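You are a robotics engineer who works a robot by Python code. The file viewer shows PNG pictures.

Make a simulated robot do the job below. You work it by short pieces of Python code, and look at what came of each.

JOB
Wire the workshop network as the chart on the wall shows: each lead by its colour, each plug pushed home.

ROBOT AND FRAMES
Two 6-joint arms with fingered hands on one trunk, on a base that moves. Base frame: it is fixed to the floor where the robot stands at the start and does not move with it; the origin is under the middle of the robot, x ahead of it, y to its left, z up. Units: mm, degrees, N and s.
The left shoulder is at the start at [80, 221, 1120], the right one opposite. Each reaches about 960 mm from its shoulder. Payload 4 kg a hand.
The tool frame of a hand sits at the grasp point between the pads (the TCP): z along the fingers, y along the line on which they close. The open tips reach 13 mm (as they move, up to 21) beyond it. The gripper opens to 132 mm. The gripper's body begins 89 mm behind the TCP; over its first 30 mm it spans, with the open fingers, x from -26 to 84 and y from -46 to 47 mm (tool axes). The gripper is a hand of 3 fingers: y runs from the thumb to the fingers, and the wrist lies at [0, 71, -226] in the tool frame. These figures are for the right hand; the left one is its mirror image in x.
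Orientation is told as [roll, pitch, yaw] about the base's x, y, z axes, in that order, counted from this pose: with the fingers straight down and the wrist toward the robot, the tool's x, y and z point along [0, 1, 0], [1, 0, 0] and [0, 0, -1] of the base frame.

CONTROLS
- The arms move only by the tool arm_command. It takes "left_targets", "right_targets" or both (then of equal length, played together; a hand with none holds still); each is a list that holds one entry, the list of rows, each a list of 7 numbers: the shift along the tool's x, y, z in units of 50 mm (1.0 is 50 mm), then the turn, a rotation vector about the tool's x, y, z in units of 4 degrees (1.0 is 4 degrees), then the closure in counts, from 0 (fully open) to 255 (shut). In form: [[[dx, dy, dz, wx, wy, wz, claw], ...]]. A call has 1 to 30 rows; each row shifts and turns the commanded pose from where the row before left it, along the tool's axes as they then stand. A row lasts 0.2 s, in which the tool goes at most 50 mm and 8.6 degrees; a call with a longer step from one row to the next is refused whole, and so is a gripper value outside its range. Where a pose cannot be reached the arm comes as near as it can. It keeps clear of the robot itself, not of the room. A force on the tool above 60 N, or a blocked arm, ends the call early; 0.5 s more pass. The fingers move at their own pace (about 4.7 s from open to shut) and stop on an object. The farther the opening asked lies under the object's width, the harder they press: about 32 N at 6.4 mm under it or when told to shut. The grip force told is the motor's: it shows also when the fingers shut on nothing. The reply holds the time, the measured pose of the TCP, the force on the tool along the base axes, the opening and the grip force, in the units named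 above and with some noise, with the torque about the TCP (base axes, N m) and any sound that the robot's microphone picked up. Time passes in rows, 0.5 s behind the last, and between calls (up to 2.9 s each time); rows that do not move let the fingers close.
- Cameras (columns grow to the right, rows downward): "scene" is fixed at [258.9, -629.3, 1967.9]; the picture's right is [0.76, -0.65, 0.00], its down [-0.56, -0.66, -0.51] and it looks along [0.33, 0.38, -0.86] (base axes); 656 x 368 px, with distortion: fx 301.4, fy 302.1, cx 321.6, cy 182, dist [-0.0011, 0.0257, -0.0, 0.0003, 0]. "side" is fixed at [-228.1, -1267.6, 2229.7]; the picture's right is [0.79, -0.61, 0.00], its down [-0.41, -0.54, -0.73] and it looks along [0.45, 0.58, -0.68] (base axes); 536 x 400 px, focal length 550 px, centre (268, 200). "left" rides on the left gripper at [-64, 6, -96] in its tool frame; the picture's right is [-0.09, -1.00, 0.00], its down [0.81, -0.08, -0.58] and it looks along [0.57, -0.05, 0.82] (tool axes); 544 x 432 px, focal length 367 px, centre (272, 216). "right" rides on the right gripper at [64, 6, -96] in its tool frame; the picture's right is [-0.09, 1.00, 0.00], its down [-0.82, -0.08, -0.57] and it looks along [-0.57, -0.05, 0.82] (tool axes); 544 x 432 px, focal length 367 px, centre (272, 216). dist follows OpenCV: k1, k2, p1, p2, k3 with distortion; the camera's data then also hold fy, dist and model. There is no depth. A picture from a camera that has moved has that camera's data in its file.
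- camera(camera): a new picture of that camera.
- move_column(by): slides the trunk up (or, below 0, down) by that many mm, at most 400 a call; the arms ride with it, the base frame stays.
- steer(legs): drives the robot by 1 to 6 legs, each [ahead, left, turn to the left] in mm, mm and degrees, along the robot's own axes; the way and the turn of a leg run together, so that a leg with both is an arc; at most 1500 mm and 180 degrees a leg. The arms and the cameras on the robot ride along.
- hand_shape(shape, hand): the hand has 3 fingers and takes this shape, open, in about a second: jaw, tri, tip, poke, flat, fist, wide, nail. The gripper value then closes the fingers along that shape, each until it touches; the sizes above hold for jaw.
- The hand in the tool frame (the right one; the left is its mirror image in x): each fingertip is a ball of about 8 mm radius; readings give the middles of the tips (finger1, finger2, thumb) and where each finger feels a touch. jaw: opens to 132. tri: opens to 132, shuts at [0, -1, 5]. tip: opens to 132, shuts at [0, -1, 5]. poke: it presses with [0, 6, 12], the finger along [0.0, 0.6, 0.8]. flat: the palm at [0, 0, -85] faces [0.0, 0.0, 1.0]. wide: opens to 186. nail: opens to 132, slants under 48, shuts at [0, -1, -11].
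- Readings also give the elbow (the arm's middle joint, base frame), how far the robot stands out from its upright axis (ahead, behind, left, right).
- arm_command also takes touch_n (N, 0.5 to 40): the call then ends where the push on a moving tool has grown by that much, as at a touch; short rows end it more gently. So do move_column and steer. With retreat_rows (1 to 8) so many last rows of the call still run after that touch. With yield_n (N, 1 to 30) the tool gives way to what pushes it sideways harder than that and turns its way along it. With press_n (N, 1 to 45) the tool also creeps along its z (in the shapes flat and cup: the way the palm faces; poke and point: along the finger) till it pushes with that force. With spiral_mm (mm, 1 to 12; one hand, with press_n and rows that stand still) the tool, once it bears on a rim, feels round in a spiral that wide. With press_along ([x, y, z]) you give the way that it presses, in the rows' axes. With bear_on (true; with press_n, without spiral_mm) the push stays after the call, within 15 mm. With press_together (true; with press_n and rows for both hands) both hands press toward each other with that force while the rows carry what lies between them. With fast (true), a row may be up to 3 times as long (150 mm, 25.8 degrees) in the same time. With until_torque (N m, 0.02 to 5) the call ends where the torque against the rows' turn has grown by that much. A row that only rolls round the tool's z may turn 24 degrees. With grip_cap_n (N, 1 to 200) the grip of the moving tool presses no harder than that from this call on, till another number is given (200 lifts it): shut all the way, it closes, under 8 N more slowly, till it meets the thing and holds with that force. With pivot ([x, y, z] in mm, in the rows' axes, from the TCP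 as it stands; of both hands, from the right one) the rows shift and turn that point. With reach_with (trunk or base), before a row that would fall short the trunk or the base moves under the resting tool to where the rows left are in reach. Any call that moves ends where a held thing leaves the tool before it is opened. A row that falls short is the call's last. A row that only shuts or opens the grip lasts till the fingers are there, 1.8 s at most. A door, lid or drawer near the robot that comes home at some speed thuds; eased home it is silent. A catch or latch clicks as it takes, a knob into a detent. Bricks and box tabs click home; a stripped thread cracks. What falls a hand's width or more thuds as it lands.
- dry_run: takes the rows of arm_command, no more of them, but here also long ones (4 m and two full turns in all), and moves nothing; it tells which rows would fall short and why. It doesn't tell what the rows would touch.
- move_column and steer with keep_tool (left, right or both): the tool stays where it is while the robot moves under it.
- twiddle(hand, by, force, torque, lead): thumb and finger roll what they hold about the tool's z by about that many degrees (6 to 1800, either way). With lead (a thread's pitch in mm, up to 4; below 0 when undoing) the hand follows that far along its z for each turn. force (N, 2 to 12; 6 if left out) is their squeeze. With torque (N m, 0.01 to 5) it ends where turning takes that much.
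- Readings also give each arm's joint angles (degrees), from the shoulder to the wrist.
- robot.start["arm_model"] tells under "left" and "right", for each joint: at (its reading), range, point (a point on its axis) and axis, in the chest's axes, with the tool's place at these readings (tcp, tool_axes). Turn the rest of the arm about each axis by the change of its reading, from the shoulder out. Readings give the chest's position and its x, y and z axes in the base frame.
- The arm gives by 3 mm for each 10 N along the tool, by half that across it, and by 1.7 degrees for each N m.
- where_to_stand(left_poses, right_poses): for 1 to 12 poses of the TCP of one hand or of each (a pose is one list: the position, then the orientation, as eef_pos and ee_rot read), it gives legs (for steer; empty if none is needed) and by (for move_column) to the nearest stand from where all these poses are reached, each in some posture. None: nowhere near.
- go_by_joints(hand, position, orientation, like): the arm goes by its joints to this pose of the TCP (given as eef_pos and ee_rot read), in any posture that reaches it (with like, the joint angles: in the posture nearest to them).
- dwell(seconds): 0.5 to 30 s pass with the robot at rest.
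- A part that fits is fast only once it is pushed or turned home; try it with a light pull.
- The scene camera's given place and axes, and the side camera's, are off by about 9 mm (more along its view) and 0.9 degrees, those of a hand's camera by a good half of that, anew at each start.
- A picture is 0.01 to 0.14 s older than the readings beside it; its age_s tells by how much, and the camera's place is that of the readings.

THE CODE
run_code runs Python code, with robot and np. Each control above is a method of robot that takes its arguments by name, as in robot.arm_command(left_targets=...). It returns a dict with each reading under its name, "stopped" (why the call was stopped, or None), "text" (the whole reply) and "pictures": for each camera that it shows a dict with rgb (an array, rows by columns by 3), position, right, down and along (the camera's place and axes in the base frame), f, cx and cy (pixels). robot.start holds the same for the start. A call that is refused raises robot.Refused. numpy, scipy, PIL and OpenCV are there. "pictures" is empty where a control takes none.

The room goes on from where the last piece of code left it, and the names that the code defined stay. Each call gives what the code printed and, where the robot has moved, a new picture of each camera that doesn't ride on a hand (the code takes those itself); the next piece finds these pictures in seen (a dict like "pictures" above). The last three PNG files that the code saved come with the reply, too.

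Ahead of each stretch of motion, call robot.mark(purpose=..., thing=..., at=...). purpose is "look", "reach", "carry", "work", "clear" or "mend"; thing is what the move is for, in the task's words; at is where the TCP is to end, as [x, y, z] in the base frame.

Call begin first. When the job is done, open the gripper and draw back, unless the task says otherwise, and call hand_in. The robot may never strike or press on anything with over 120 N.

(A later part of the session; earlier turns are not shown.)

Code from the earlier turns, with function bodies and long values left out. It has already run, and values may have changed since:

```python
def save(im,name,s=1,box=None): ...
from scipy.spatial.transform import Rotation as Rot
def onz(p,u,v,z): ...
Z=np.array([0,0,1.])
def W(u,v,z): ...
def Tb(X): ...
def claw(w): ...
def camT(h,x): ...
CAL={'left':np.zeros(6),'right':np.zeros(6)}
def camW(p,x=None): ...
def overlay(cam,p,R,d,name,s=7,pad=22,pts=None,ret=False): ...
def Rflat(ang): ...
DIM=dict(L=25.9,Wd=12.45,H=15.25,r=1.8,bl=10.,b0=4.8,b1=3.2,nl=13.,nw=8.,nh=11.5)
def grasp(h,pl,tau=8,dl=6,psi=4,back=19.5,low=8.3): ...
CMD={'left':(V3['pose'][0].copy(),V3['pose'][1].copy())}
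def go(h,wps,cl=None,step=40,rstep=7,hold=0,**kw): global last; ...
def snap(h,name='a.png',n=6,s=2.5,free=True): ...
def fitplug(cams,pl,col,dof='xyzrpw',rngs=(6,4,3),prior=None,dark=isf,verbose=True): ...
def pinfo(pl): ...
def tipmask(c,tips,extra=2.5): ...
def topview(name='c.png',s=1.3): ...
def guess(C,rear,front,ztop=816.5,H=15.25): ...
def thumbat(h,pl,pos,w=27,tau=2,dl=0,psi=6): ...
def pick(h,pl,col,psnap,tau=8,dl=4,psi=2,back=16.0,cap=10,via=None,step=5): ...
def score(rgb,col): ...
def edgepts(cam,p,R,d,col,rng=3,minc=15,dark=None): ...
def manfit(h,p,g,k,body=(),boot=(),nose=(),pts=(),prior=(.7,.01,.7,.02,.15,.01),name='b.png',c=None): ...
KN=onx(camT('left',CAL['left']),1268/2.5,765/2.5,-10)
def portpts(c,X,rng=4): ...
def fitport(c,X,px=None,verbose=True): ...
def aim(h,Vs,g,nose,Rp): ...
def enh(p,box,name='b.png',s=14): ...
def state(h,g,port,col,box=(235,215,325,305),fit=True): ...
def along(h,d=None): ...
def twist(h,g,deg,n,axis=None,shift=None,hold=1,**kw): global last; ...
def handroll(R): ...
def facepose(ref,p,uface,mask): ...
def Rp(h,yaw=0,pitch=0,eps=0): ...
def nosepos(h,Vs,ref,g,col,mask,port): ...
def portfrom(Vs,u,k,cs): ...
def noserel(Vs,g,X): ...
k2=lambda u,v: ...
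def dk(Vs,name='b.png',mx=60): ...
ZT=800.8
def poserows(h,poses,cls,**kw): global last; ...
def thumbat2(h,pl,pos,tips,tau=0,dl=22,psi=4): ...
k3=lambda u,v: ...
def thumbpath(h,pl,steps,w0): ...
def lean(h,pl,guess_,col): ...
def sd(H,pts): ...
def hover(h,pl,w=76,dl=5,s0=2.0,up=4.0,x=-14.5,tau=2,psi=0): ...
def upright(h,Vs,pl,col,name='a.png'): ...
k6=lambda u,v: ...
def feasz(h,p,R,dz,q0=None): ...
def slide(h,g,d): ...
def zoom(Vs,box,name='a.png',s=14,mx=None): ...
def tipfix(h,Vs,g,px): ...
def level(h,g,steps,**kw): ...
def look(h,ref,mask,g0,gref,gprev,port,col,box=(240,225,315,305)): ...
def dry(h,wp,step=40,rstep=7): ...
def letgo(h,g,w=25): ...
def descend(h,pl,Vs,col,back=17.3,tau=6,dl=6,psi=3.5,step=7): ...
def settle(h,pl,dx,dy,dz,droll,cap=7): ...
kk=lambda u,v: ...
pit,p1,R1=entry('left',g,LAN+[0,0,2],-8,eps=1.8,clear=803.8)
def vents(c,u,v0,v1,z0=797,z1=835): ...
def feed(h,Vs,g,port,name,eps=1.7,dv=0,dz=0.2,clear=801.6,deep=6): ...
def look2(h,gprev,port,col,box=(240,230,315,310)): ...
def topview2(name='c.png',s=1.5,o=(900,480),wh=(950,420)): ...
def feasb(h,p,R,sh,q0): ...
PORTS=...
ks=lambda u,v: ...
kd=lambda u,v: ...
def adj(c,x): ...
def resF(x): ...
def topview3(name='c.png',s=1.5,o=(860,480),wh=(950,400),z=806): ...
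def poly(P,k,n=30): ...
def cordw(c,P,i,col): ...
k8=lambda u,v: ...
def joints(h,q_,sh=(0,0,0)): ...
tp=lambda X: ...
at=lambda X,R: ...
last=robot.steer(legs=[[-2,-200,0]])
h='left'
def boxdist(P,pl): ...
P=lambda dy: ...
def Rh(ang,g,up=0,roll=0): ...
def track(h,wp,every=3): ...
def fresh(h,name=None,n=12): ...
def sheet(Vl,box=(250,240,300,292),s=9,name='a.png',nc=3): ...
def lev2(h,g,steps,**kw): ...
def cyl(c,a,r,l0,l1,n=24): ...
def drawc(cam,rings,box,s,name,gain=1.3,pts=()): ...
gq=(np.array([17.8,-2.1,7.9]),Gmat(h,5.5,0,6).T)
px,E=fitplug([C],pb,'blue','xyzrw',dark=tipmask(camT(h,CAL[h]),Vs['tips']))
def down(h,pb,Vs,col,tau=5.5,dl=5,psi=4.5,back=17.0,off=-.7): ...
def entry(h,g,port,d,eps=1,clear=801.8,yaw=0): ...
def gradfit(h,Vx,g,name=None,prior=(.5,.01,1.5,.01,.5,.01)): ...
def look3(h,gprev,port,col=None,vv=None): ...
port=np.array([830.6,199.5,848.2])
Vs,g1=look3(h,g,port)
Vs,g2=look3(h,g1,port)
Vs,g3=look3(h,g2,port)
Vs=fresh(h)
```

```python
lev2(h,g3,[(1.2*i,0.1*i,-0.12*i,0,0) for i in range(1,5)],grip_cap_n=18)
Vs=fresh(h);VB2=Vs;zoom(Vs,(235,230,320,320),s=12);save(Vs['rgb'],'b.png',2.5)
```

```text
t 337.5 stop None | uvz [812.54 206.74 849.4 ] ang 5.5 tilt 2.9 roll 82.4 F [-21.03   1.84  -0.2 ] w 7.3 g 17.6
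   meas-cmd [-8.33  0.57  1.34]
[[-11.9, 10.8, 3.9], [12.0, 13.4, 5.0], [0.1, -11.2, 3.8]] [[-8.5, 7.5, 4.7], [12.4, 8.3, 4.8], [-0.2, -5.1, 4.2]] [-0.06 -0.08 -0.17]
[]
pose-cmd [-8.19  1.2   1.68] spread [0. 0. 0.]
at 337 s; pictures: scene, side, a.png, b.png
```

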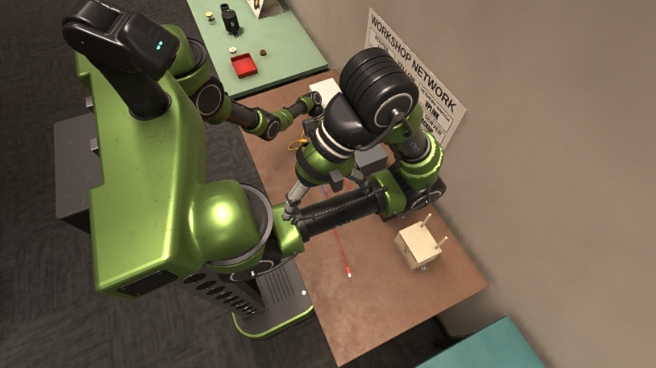

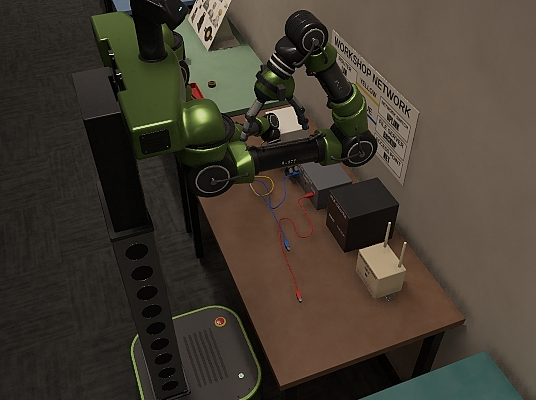

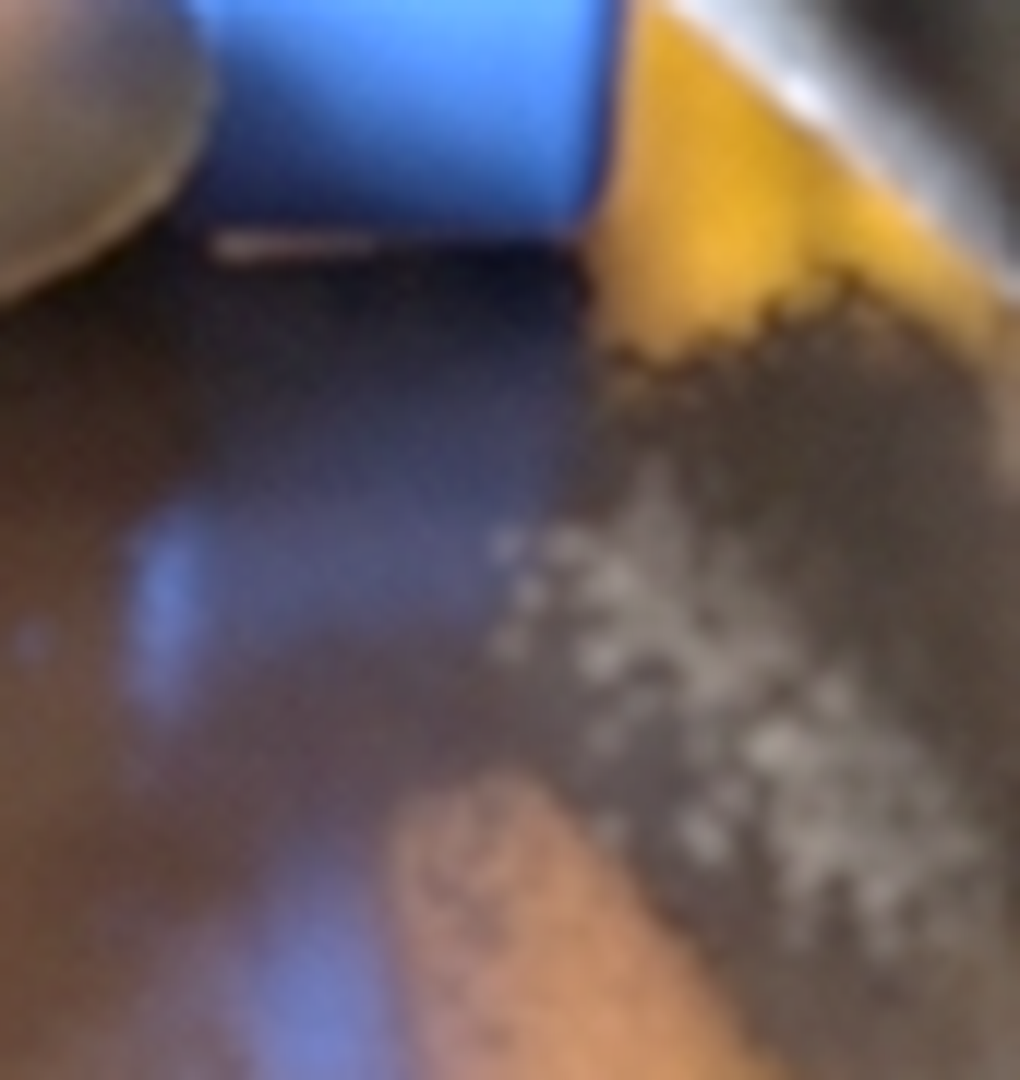

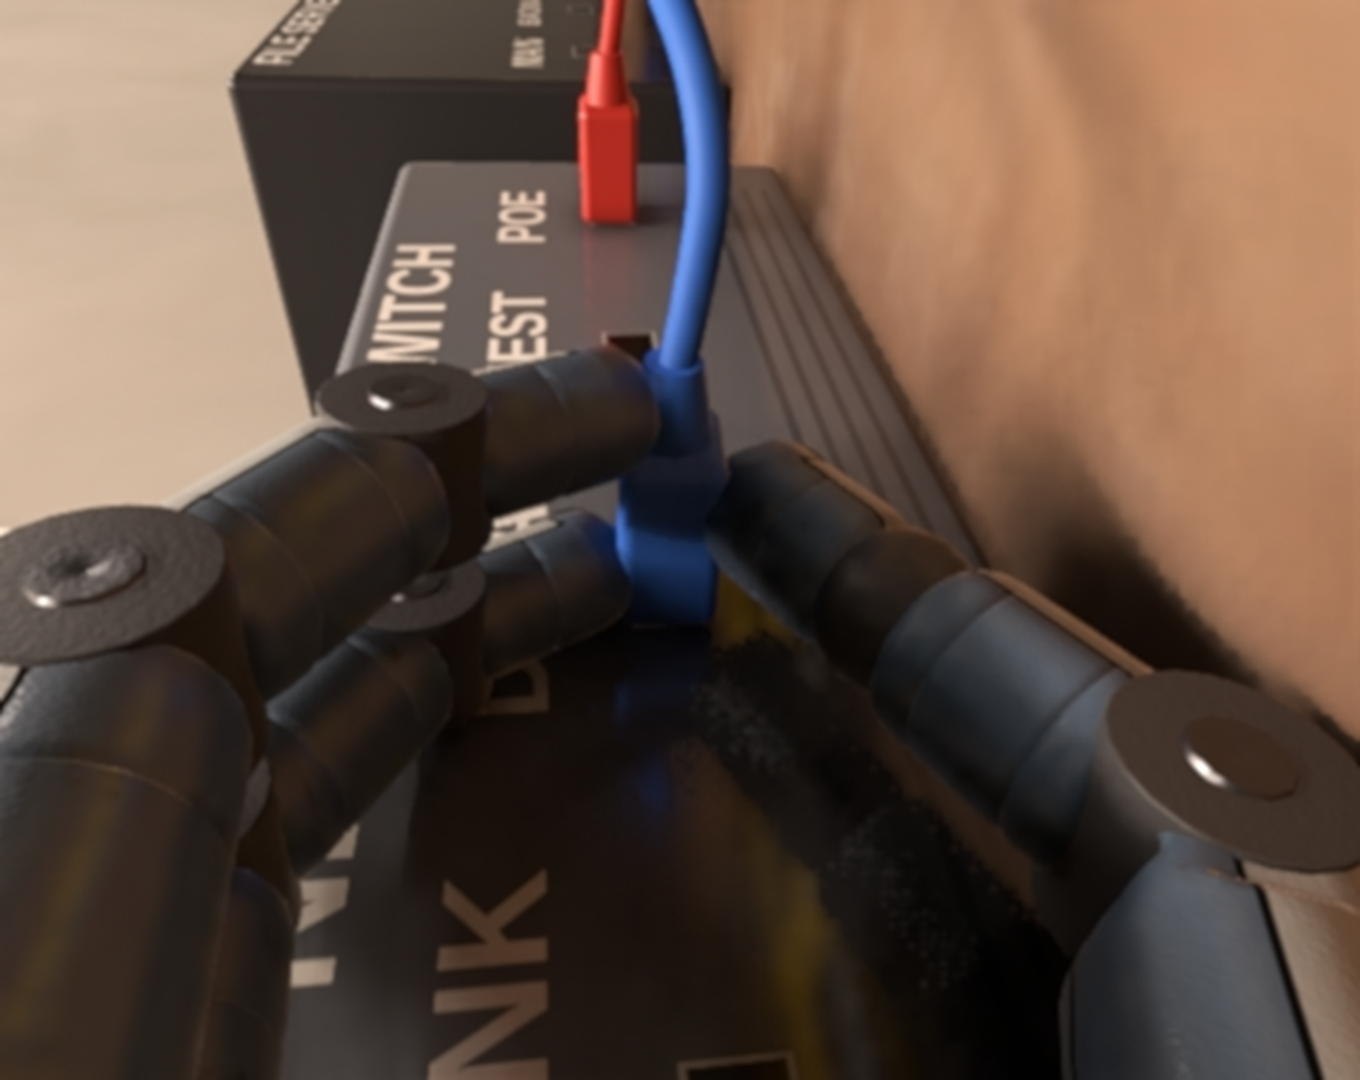

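```python
import inspect
robot.mark(purpose='work',thing='blue plug in SWITCH DATA (light pull check)',at=(CMD[h][0]+W(-13,0,0)).tolist())
lev2(h,g3,[(-6,0,0,0,0),(-11,0,0,0,0),(-13.0,0,0,0,0)],grip_cap_n=10)
Vs=fresh(h);zoom(Vs,(235,230,320,320),s=12)
```

```text
t 338.4 stop None | uvz [809.97 206.62 849.8 ] ang 6.1 tilt 3.2 roll 82.0 F [ 2.67  1.92 -1.5 ] w 7.2 g 10.3
   meas-cmd [2.81 0.61 1.6 ]
[[-11.6, 12.1, 4.0], [12.0, 13.4, 5.0], [0.1, -12.0, 4.3]] [[-10.0, 6.8, 5.5], [11.7, 6.7, 5.1], [-0.2, -4.7, 4.1]] [-0.08  0.01 -0.01]
[]
pose-cmd [3.66 1.4  1.8 ] spread [0. 0. 0.]
at 338 s; pictures: scene, side, a.png
```

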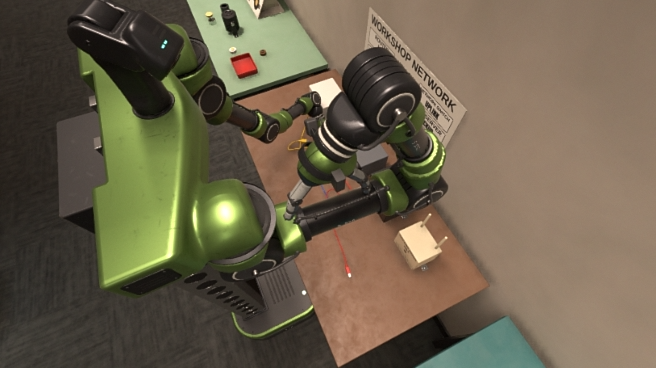

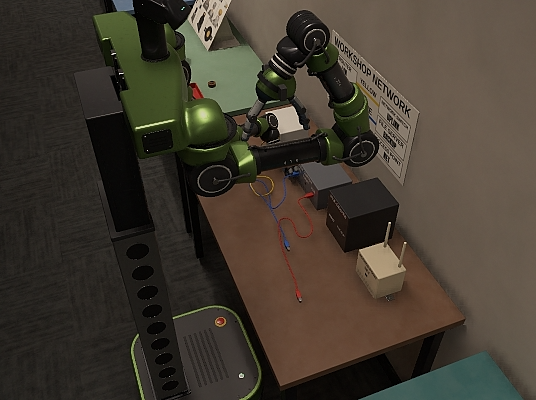

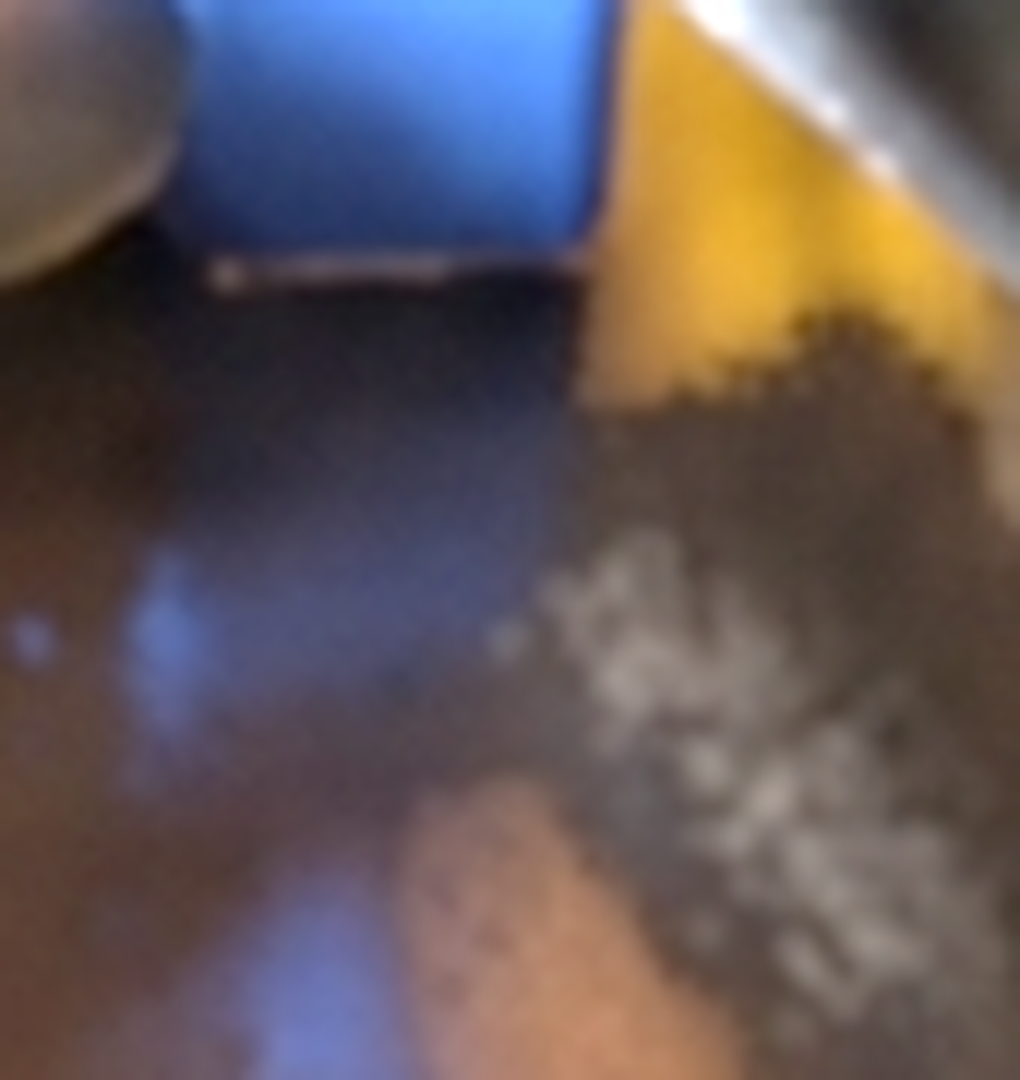

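```python
lev2(h,g3,[(-1.3,0,0,0,0)])
Vs=fresh(h,'b.png');zoom(Vs,(235,230,320,320),s=12)
```

```text
t 338.9 stop None | uvz [809.49 206.48 849.9 ] ang 6.2 tilt 3.3 roll 81.9 F [ 6.13  0.41 -0.9 ] w 6.9 g 9.9
   meas-cmd [2.93 0.94 1.25]
[[-11.6, 12.1, 4.0], [12.0, 13.4, 5.0], [0.1, -12.0, 4.3]] [[-9.8, 6.2, 6.4], [10.5, 6.6, 5.4], [-0.1, -4.8, 4.3]] [-0.01 -0.03 -0.01]
[]
pose-cmd [3.06 2.19 1.  ] spread [0. 0. 0.]
at 339 s; pictures: scene, side, b.png, a.png
```

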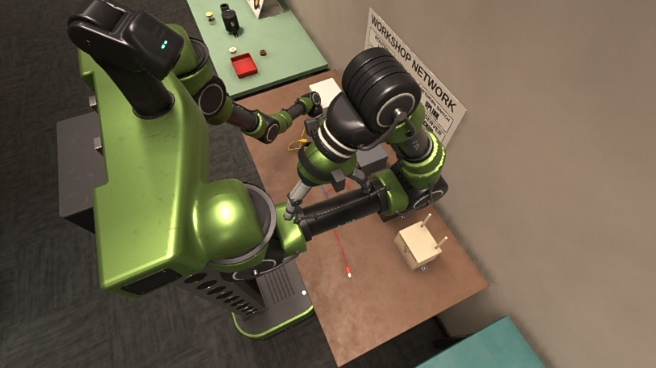

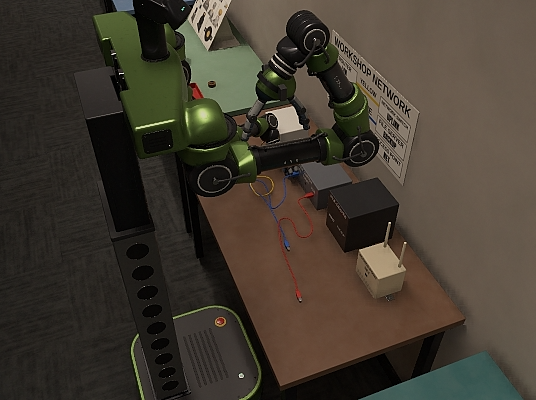

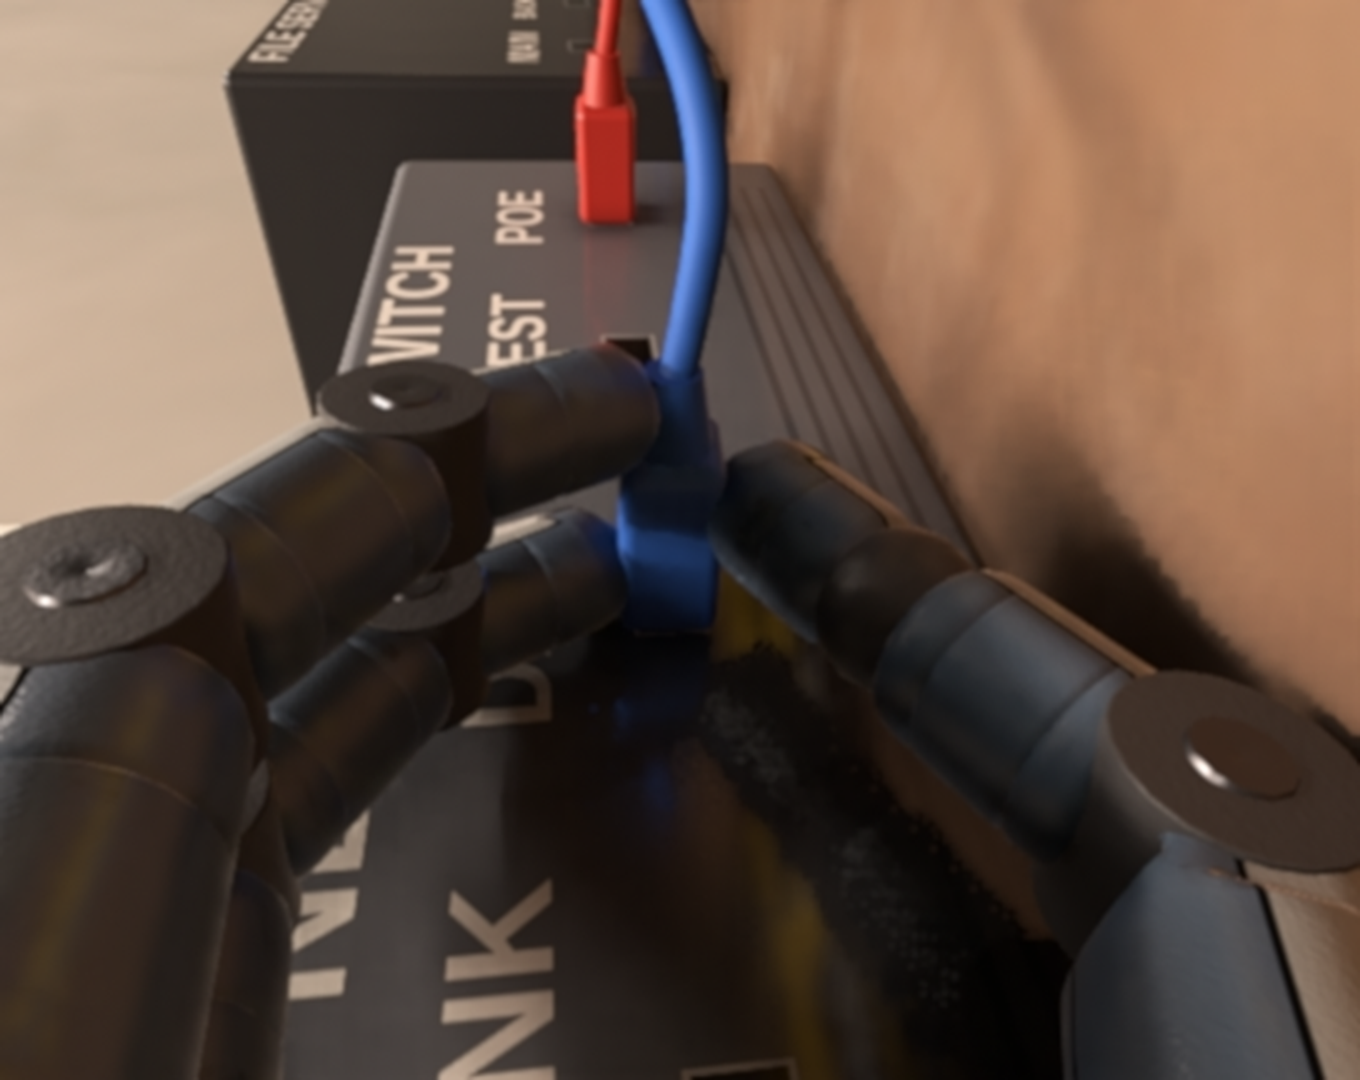

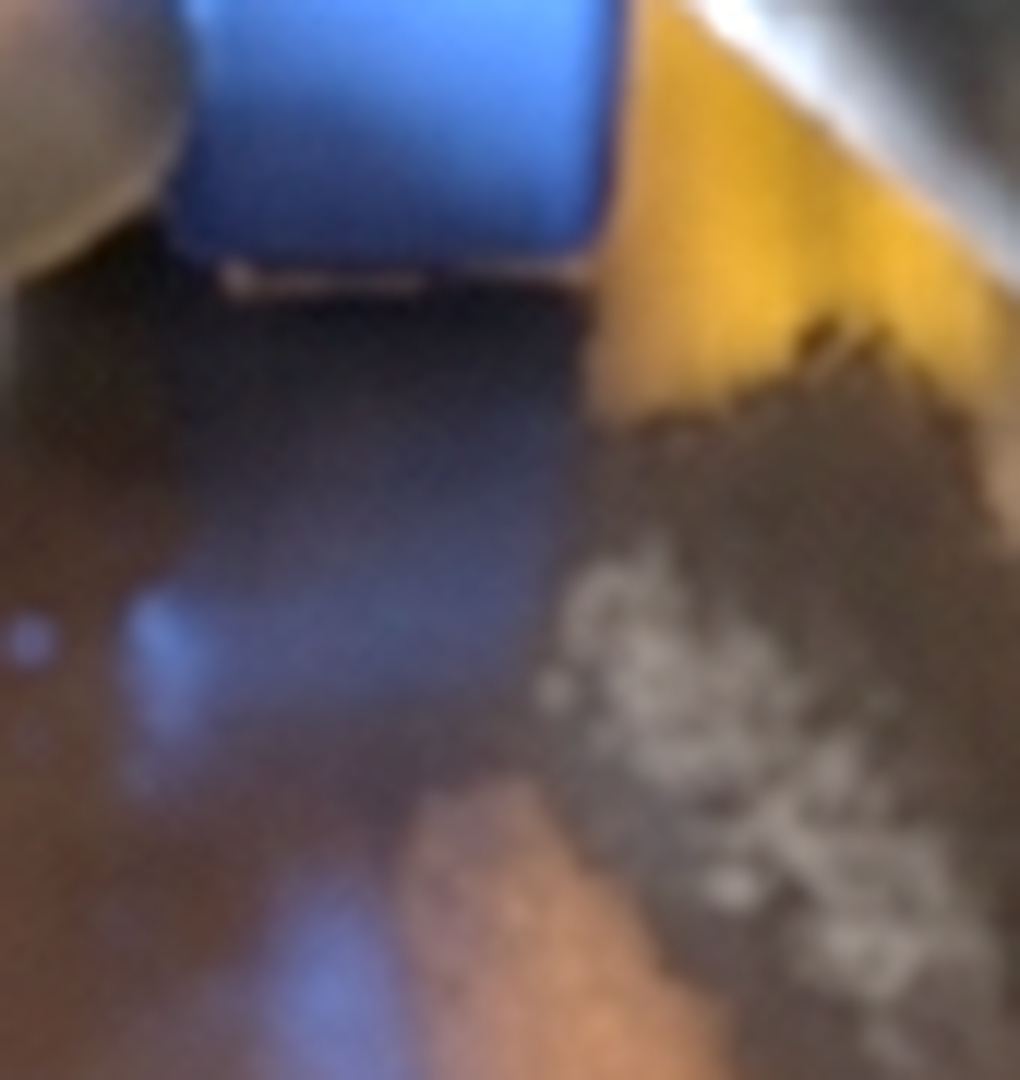

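```python
def letgo2(h,g,w=24,a0=2.6):
    s=1
    L=level(h,g,[(a0,0.5,0.5,0,1.5),(a0,0.5,.5,0,5.5),(a0-1,2.5*s,1,0,10),(-1,9*s,3,0,15),(-6,19*s,8,0,21),(-12,27*s,14,0,27),(-17,30*s,18,0,31)],dry=True)
    return L
L=letgo2(h,g3)
robot.mark(purpose='clear',thing='blue plug in SWITCH DATA',at=L[-1][0].tolist())
poserows(h,L,claw(24));print(last.get(h+'_touch'))
Vs=snap(h,'a.png')
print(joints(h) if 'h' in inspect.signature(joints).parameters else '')
```

```text
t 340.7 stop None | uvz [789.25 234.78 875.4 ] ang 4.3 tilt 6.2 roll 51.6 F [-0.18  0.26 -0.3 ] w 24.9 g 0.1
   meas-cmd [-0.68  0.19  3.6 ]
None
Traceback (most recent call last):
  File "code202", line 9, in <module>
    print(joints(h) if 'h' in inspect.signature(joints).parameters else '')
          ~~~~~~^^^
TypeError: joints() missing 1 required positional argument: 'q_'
at 341 s; pictures: scene, side, a.png
```

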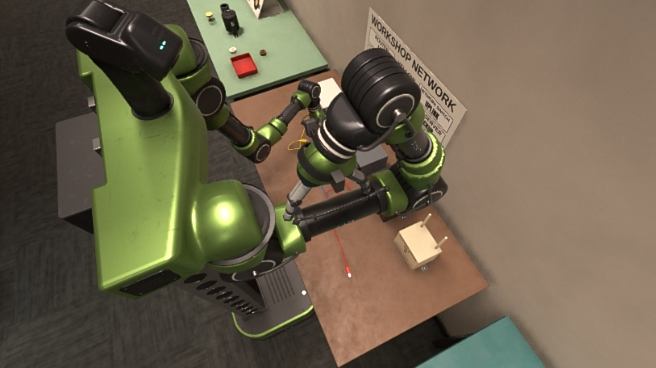

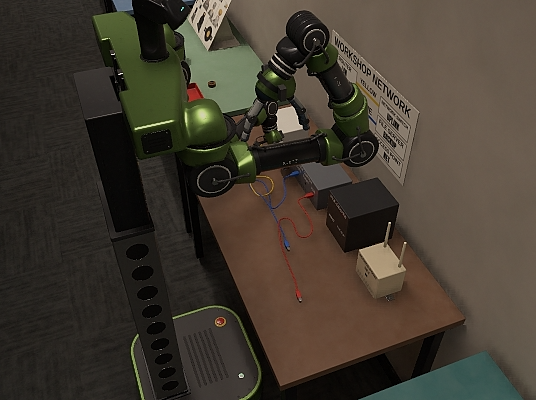

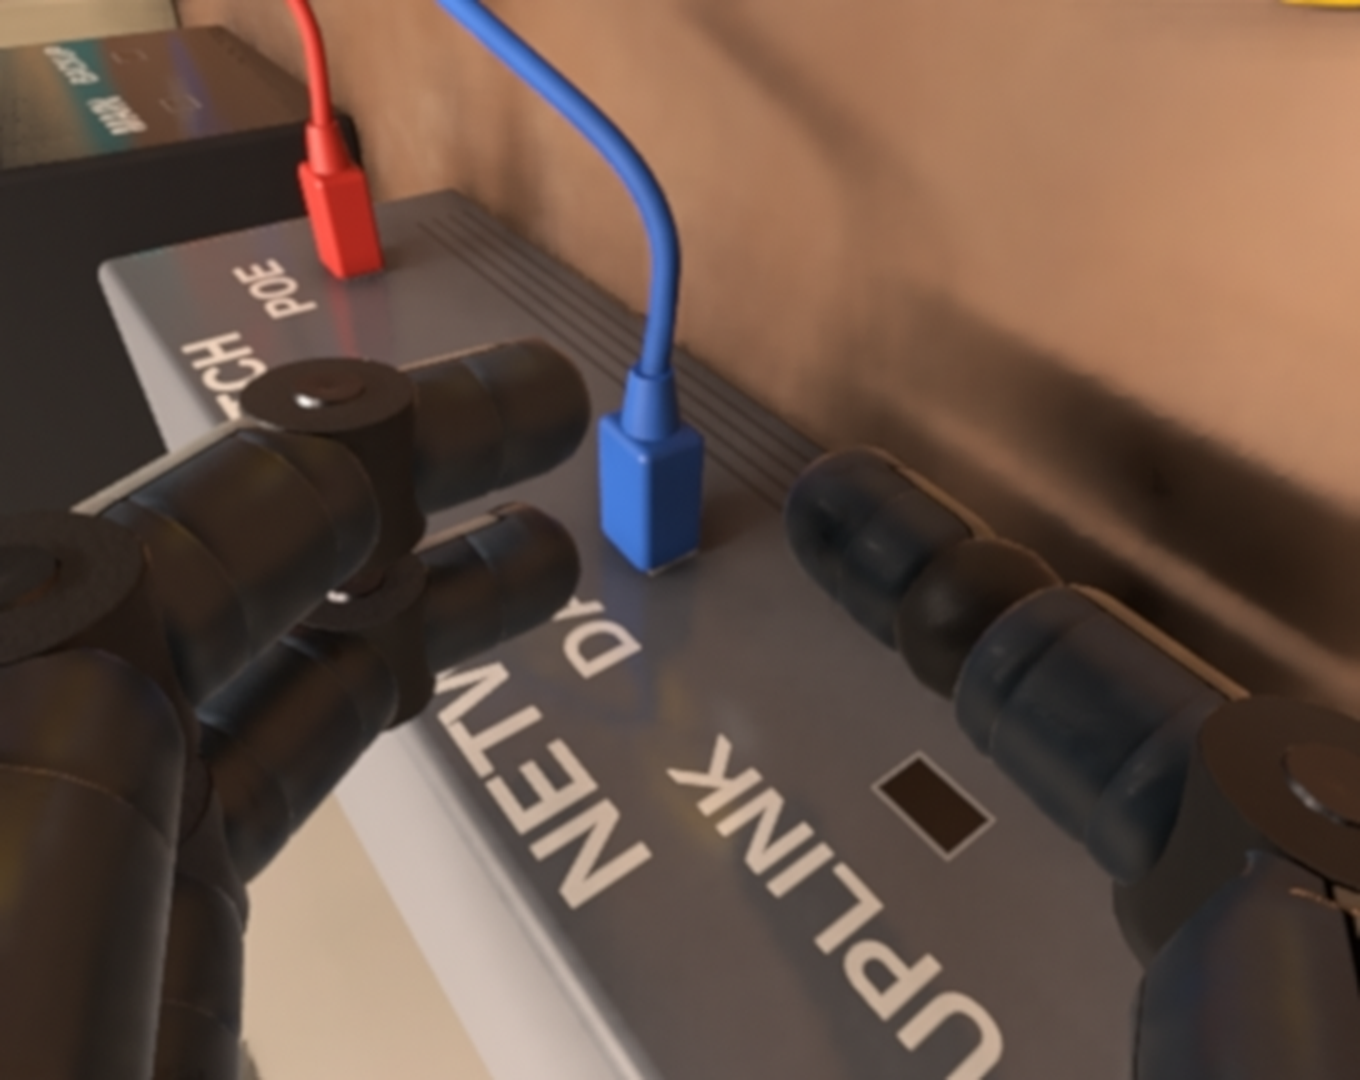

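```python
print(DIM,KN,gq,PORTS)
topview3()
```

```text
{'L': 25.9, 'Wd': 12.45, 'H': 15.25, 'r': 1.8, 'bl': 10.0, 'b0': 4.8, 'b1': 3.2, 'nl': 12.9, 'nw': 8.0, 'nh': 11.7} [  0.   -46.43 -42.43] (array([17.8, -2.1,  7.9]), array([[ 0.99,  0.1 , -0.1 ],
       [-0.1 ,  0.99,  0.  ],
       [ 0.1 ,  0.01,  1.  ]])) {'DATA': array([830.6 , 201.5 , 849.65]), 'POE': array([830.6 ,  61.55, 849.65]), 'BACKUP': array([ 830.6 , -159.  ,  849.65]), 'NET': array([ 830.6 , -344.5 ,  849.65])}
at 341 s; pictures: c.png
```

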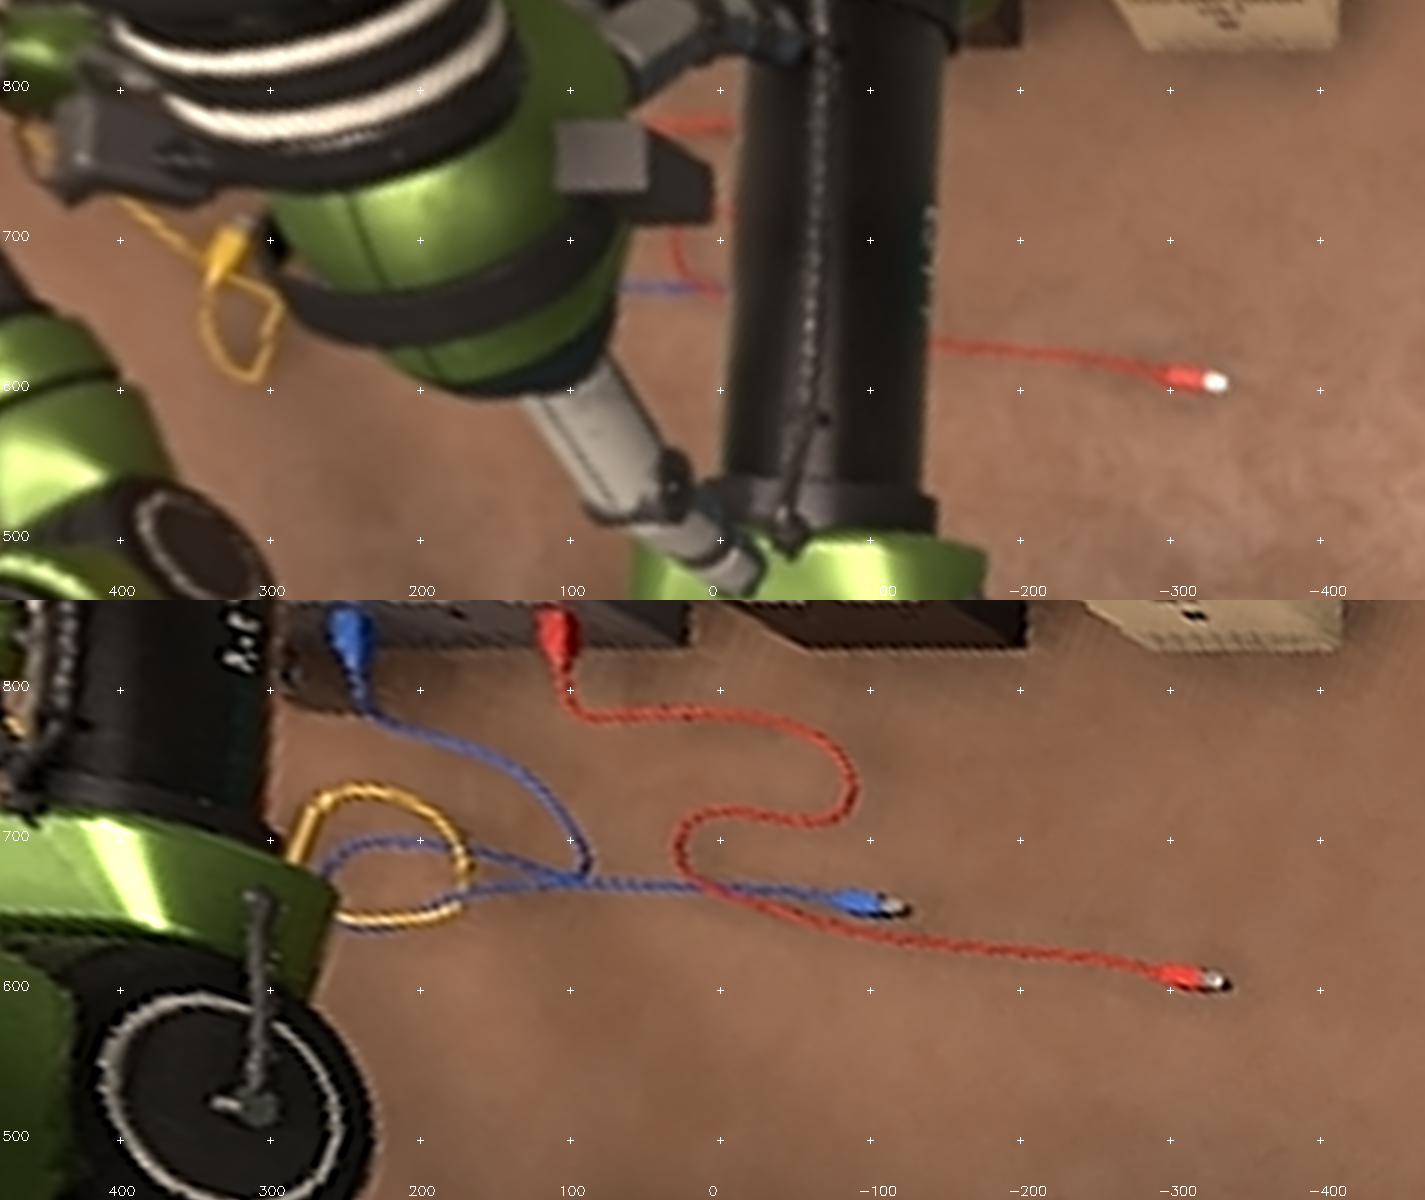

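```python
DIMU=dict(DIM);DIMF=dict(DIM,Wd=15.25,H=12.45,nw=11.7,nh=8.0);DIM=DIMF
plA=(W(705,320,ZT+7),Rflat(-22))
gp,gR,tt=grasp(h,plA,0,0,3,18,8.3);print(Tb(gp),tt)
Rm_=Rot.from_matrix([CMD[h][1],gR]).mean([.55,.45]).as_matrix()
wp=[(W(755,272,897),Rm_),(gp+55*Z,gR)]
if dry(h,wp):
    robot.mark(purpose='reach',thing='loose yellow plug',at=gp.tolist())
    go(h,wp,cl=claw(25),step=30)
    Vs=fresh(h,'a.png')
```

```text
[687.51 326.87 814.77] [[-31.71  13.62  -2.08]
 [ -7.34  14.9   -2.08]
 [-18.   -14.9   -2.78]]
9 every row is in reach
t 343.2 stop None | uvz [688.62 325.95 870.7 ] ang -24.9 tilt -0.1 roll -0.7 F [-0.21  1.08 -0.2 ] w 25.4 g 0.0
   meas-cmd [ 1.28 -0.76  1.21] [ 0.61 -0.28  0.08]
pose-cmd [ 1.46 -0.6   1.5 ] spread [0. 0. 0.]
at 343 s; pictures: scene, side, a.png
```

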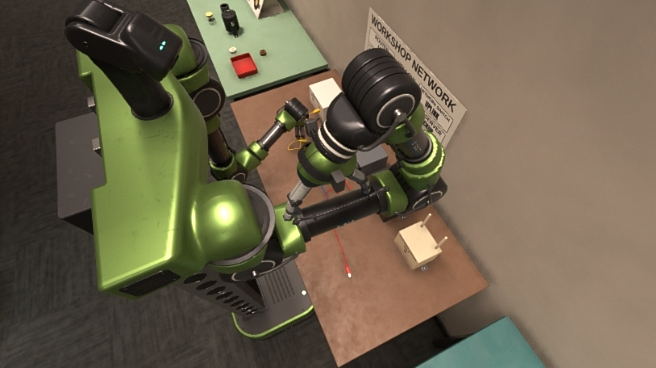

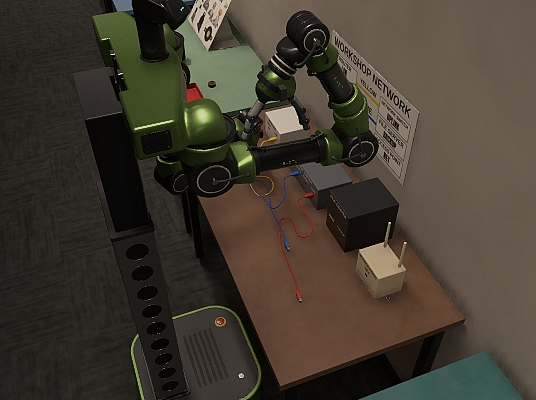

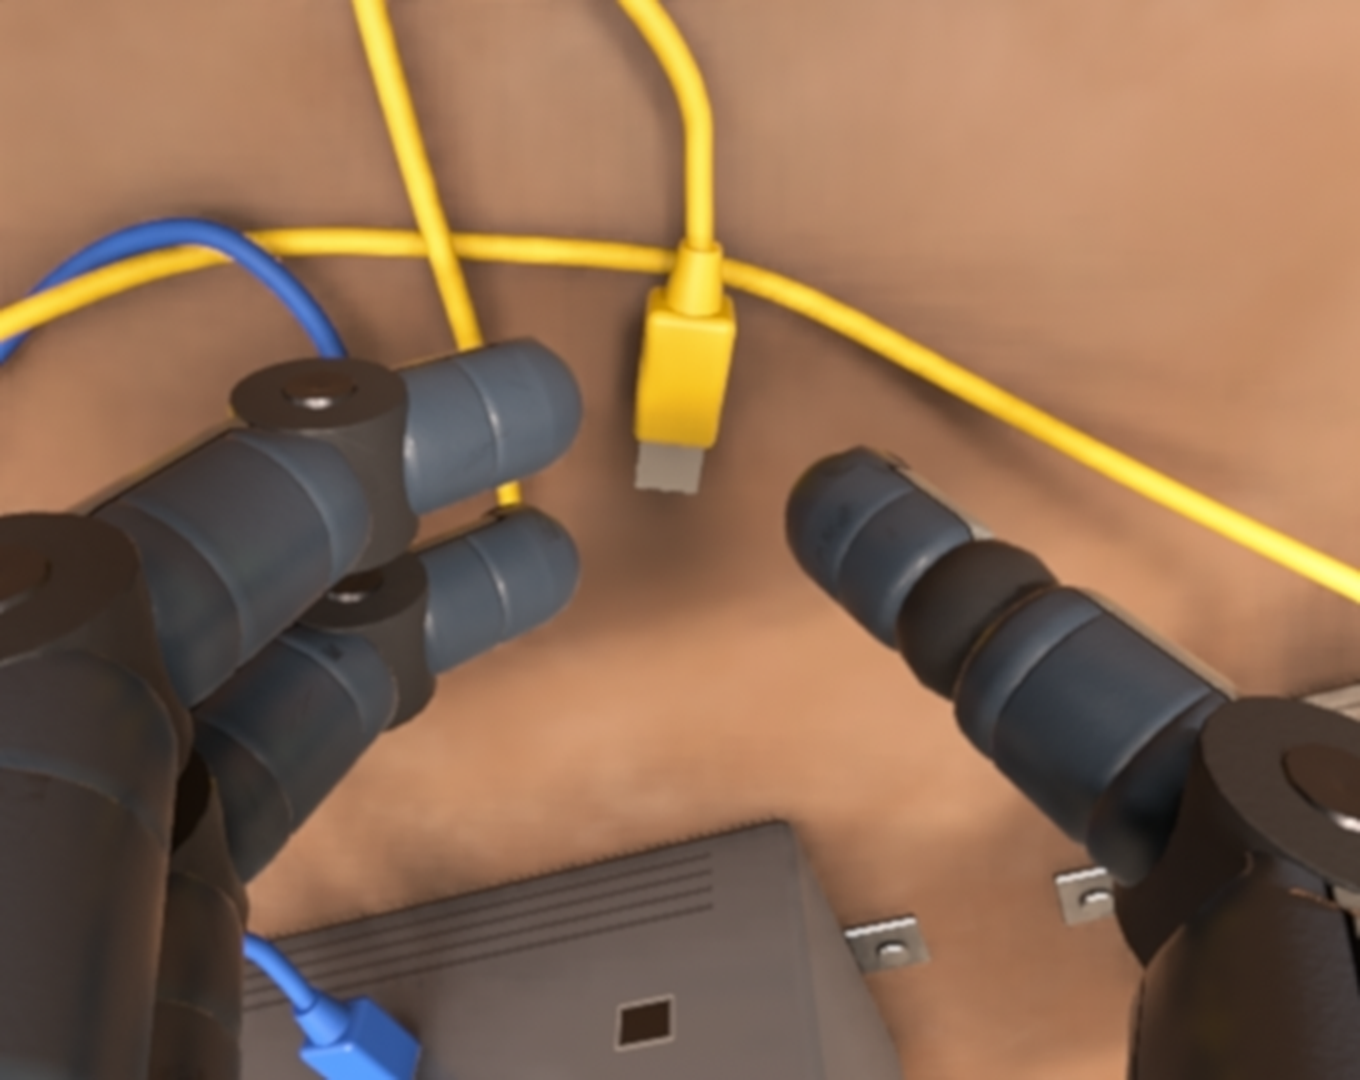

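```python
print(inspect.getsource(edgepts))
C=camW(Vs);dm=tipmask(camT(h,CAL[h]),Vs['tips'])
pl0=guess(C,(692,318),(676,445),ztop=ZT+12.45,H=12.45)
p1,E=fitplug([C],pl0,'y','xyzrpw',dark=dm);pinfo(p1)
p2,E=fitplug([C],pl0,'y','xyw',dark=dm);pinfo(p2)
p3,E=fitplug([C],pl0,'y','xyzw',dark=dm);pinfo(p3)
overlay(C,*p3,DIM,'b.png',pts=E[0])
for px in [(540,249),(600,254),(660,260),(740,275),(800,302),(860,330)]:
    X=onz(C,px[0]/2.5,px[1]/2.5,ZT+2.2);print(px,Tb(X),((X-p2[0])@p2[1]).round(1))
print(fitport(C,[830.6,268,849.65],px=(645,1022)),vents(C,830.6,255,280))
```

```text
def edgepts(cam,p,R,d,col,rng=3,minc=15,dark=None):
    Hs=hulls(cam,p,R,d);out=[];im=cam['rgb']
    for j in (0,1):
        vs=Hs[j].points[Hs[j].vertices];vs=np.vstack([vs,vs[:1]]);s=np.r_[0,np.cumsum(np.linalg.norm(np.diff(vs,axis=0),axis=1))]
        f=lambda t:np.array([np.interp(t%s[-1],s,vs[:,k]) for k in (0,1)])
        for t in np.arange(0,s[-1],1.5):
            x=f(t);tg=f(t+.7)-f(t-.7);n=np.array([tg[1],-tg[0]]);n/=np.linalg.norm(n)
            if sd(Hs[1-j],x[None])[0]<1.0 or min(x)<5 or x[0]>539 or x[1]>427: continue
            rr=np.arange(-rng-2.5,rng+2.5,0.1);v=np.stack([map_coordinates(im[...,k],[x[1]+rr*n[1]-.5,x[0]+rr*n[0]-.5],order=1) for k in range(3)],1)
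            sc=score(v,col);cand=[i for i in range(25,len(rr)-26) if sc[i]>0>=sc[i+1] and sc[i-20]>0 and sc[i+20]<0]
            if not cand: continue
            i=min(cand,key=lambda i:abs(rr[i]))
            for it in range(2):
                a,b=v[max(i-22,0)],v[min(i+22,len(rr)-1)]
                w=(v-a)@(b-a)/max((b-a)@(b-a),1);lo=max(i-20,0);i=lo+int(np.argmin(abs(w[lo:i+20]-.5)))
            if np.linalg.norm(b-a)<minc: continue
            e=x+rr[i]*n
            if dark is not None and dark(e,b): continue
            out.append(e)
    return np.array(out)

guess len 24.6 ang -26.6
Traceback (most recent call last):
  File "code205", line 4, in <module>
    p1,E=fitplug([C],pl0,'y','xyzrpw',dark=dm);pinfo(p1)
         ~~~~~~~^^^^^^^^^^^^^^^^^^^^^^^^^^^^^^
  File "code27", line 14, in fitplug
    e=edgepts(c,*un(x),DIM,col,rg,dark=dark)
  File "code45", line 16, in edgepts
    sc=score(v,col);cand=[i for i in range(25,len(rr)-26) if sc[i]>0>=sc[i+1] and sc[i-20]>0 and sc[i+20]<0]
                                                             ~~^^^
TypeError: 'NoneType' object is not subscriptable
at 343 s; pictures: none, as the robot has not moved
```

```python
col='yellow'
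p1,E=fitplug([C],pl0,col,'xyzrpw',dark=dm);pinfo(p1)
p2,E=fitplug([C],pl0,col,'xyw',dark=dm);pinfo(p2)
p3,E=fitplug([C],pl0,col,'xyzw',dark=dm);pinfo(p3)
overlay(C,*p3,DIM,'b.png',pts=E[0])
for px in [(540,249),(600,254),(660,260),(740,275),(800,302),(860,330)]:
    X=onz(C,px[0]/2.5,px[1]/2.5,ZT+2.2);print(px,Tb(X),((X-p2[0])@p2[1]).round(1))
print(fitport(C,[830.6,268,849.65],px=(645,1022)),vents(C,830.6,255,280))
```

```text
fit xyzrpw [-0.07  0.03  0.33 -0.46 -0.08  1.23] res 0.11 [121]
plug front [708.99 318.39 806.68] ang -27.8 pitch -0.1 roll 0.5
fit xyw [-0.24  0.06  1.17] res 0.13 [122]
plug front [708.84 318.46 807.02] ang -27.7 pitch 0.0 roll 0.0
fit xyzw [-0.23  0.06  0.02  1.17] res 0.13 [122]
plug front [708.84 318.46 807.01] ang -27.7 pitch 0.0 roll 0.0
crop 231 72 7
(540, 249) [669.59 308.26 803.  ] [-30.   27.3   4. ]
(600, 254) [673.96 317.66 803.  ] [-30.5  16.9   4. ]
(660, 260) [678.53 327.06 803.  ] [-30.8   6.5   4. ]
(740, 275) [685.86 339.34 803.  ] [-30.   -7.8   4. ]
(800, 302) [694.24 347.92 803.  ] [-26.6 -19.3   4. ]
(860, 330) [703.11 356.76 803.  ] [-22.9 -31.2   4. ]
port [830.6  266.3  850.31] size [np.float64(12.05), np.float64(8.3)]
[830.6  266.3  850.31] [803.2 808.9 813.9 819.  824.1]
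at 343 s; pictures: b.png
```

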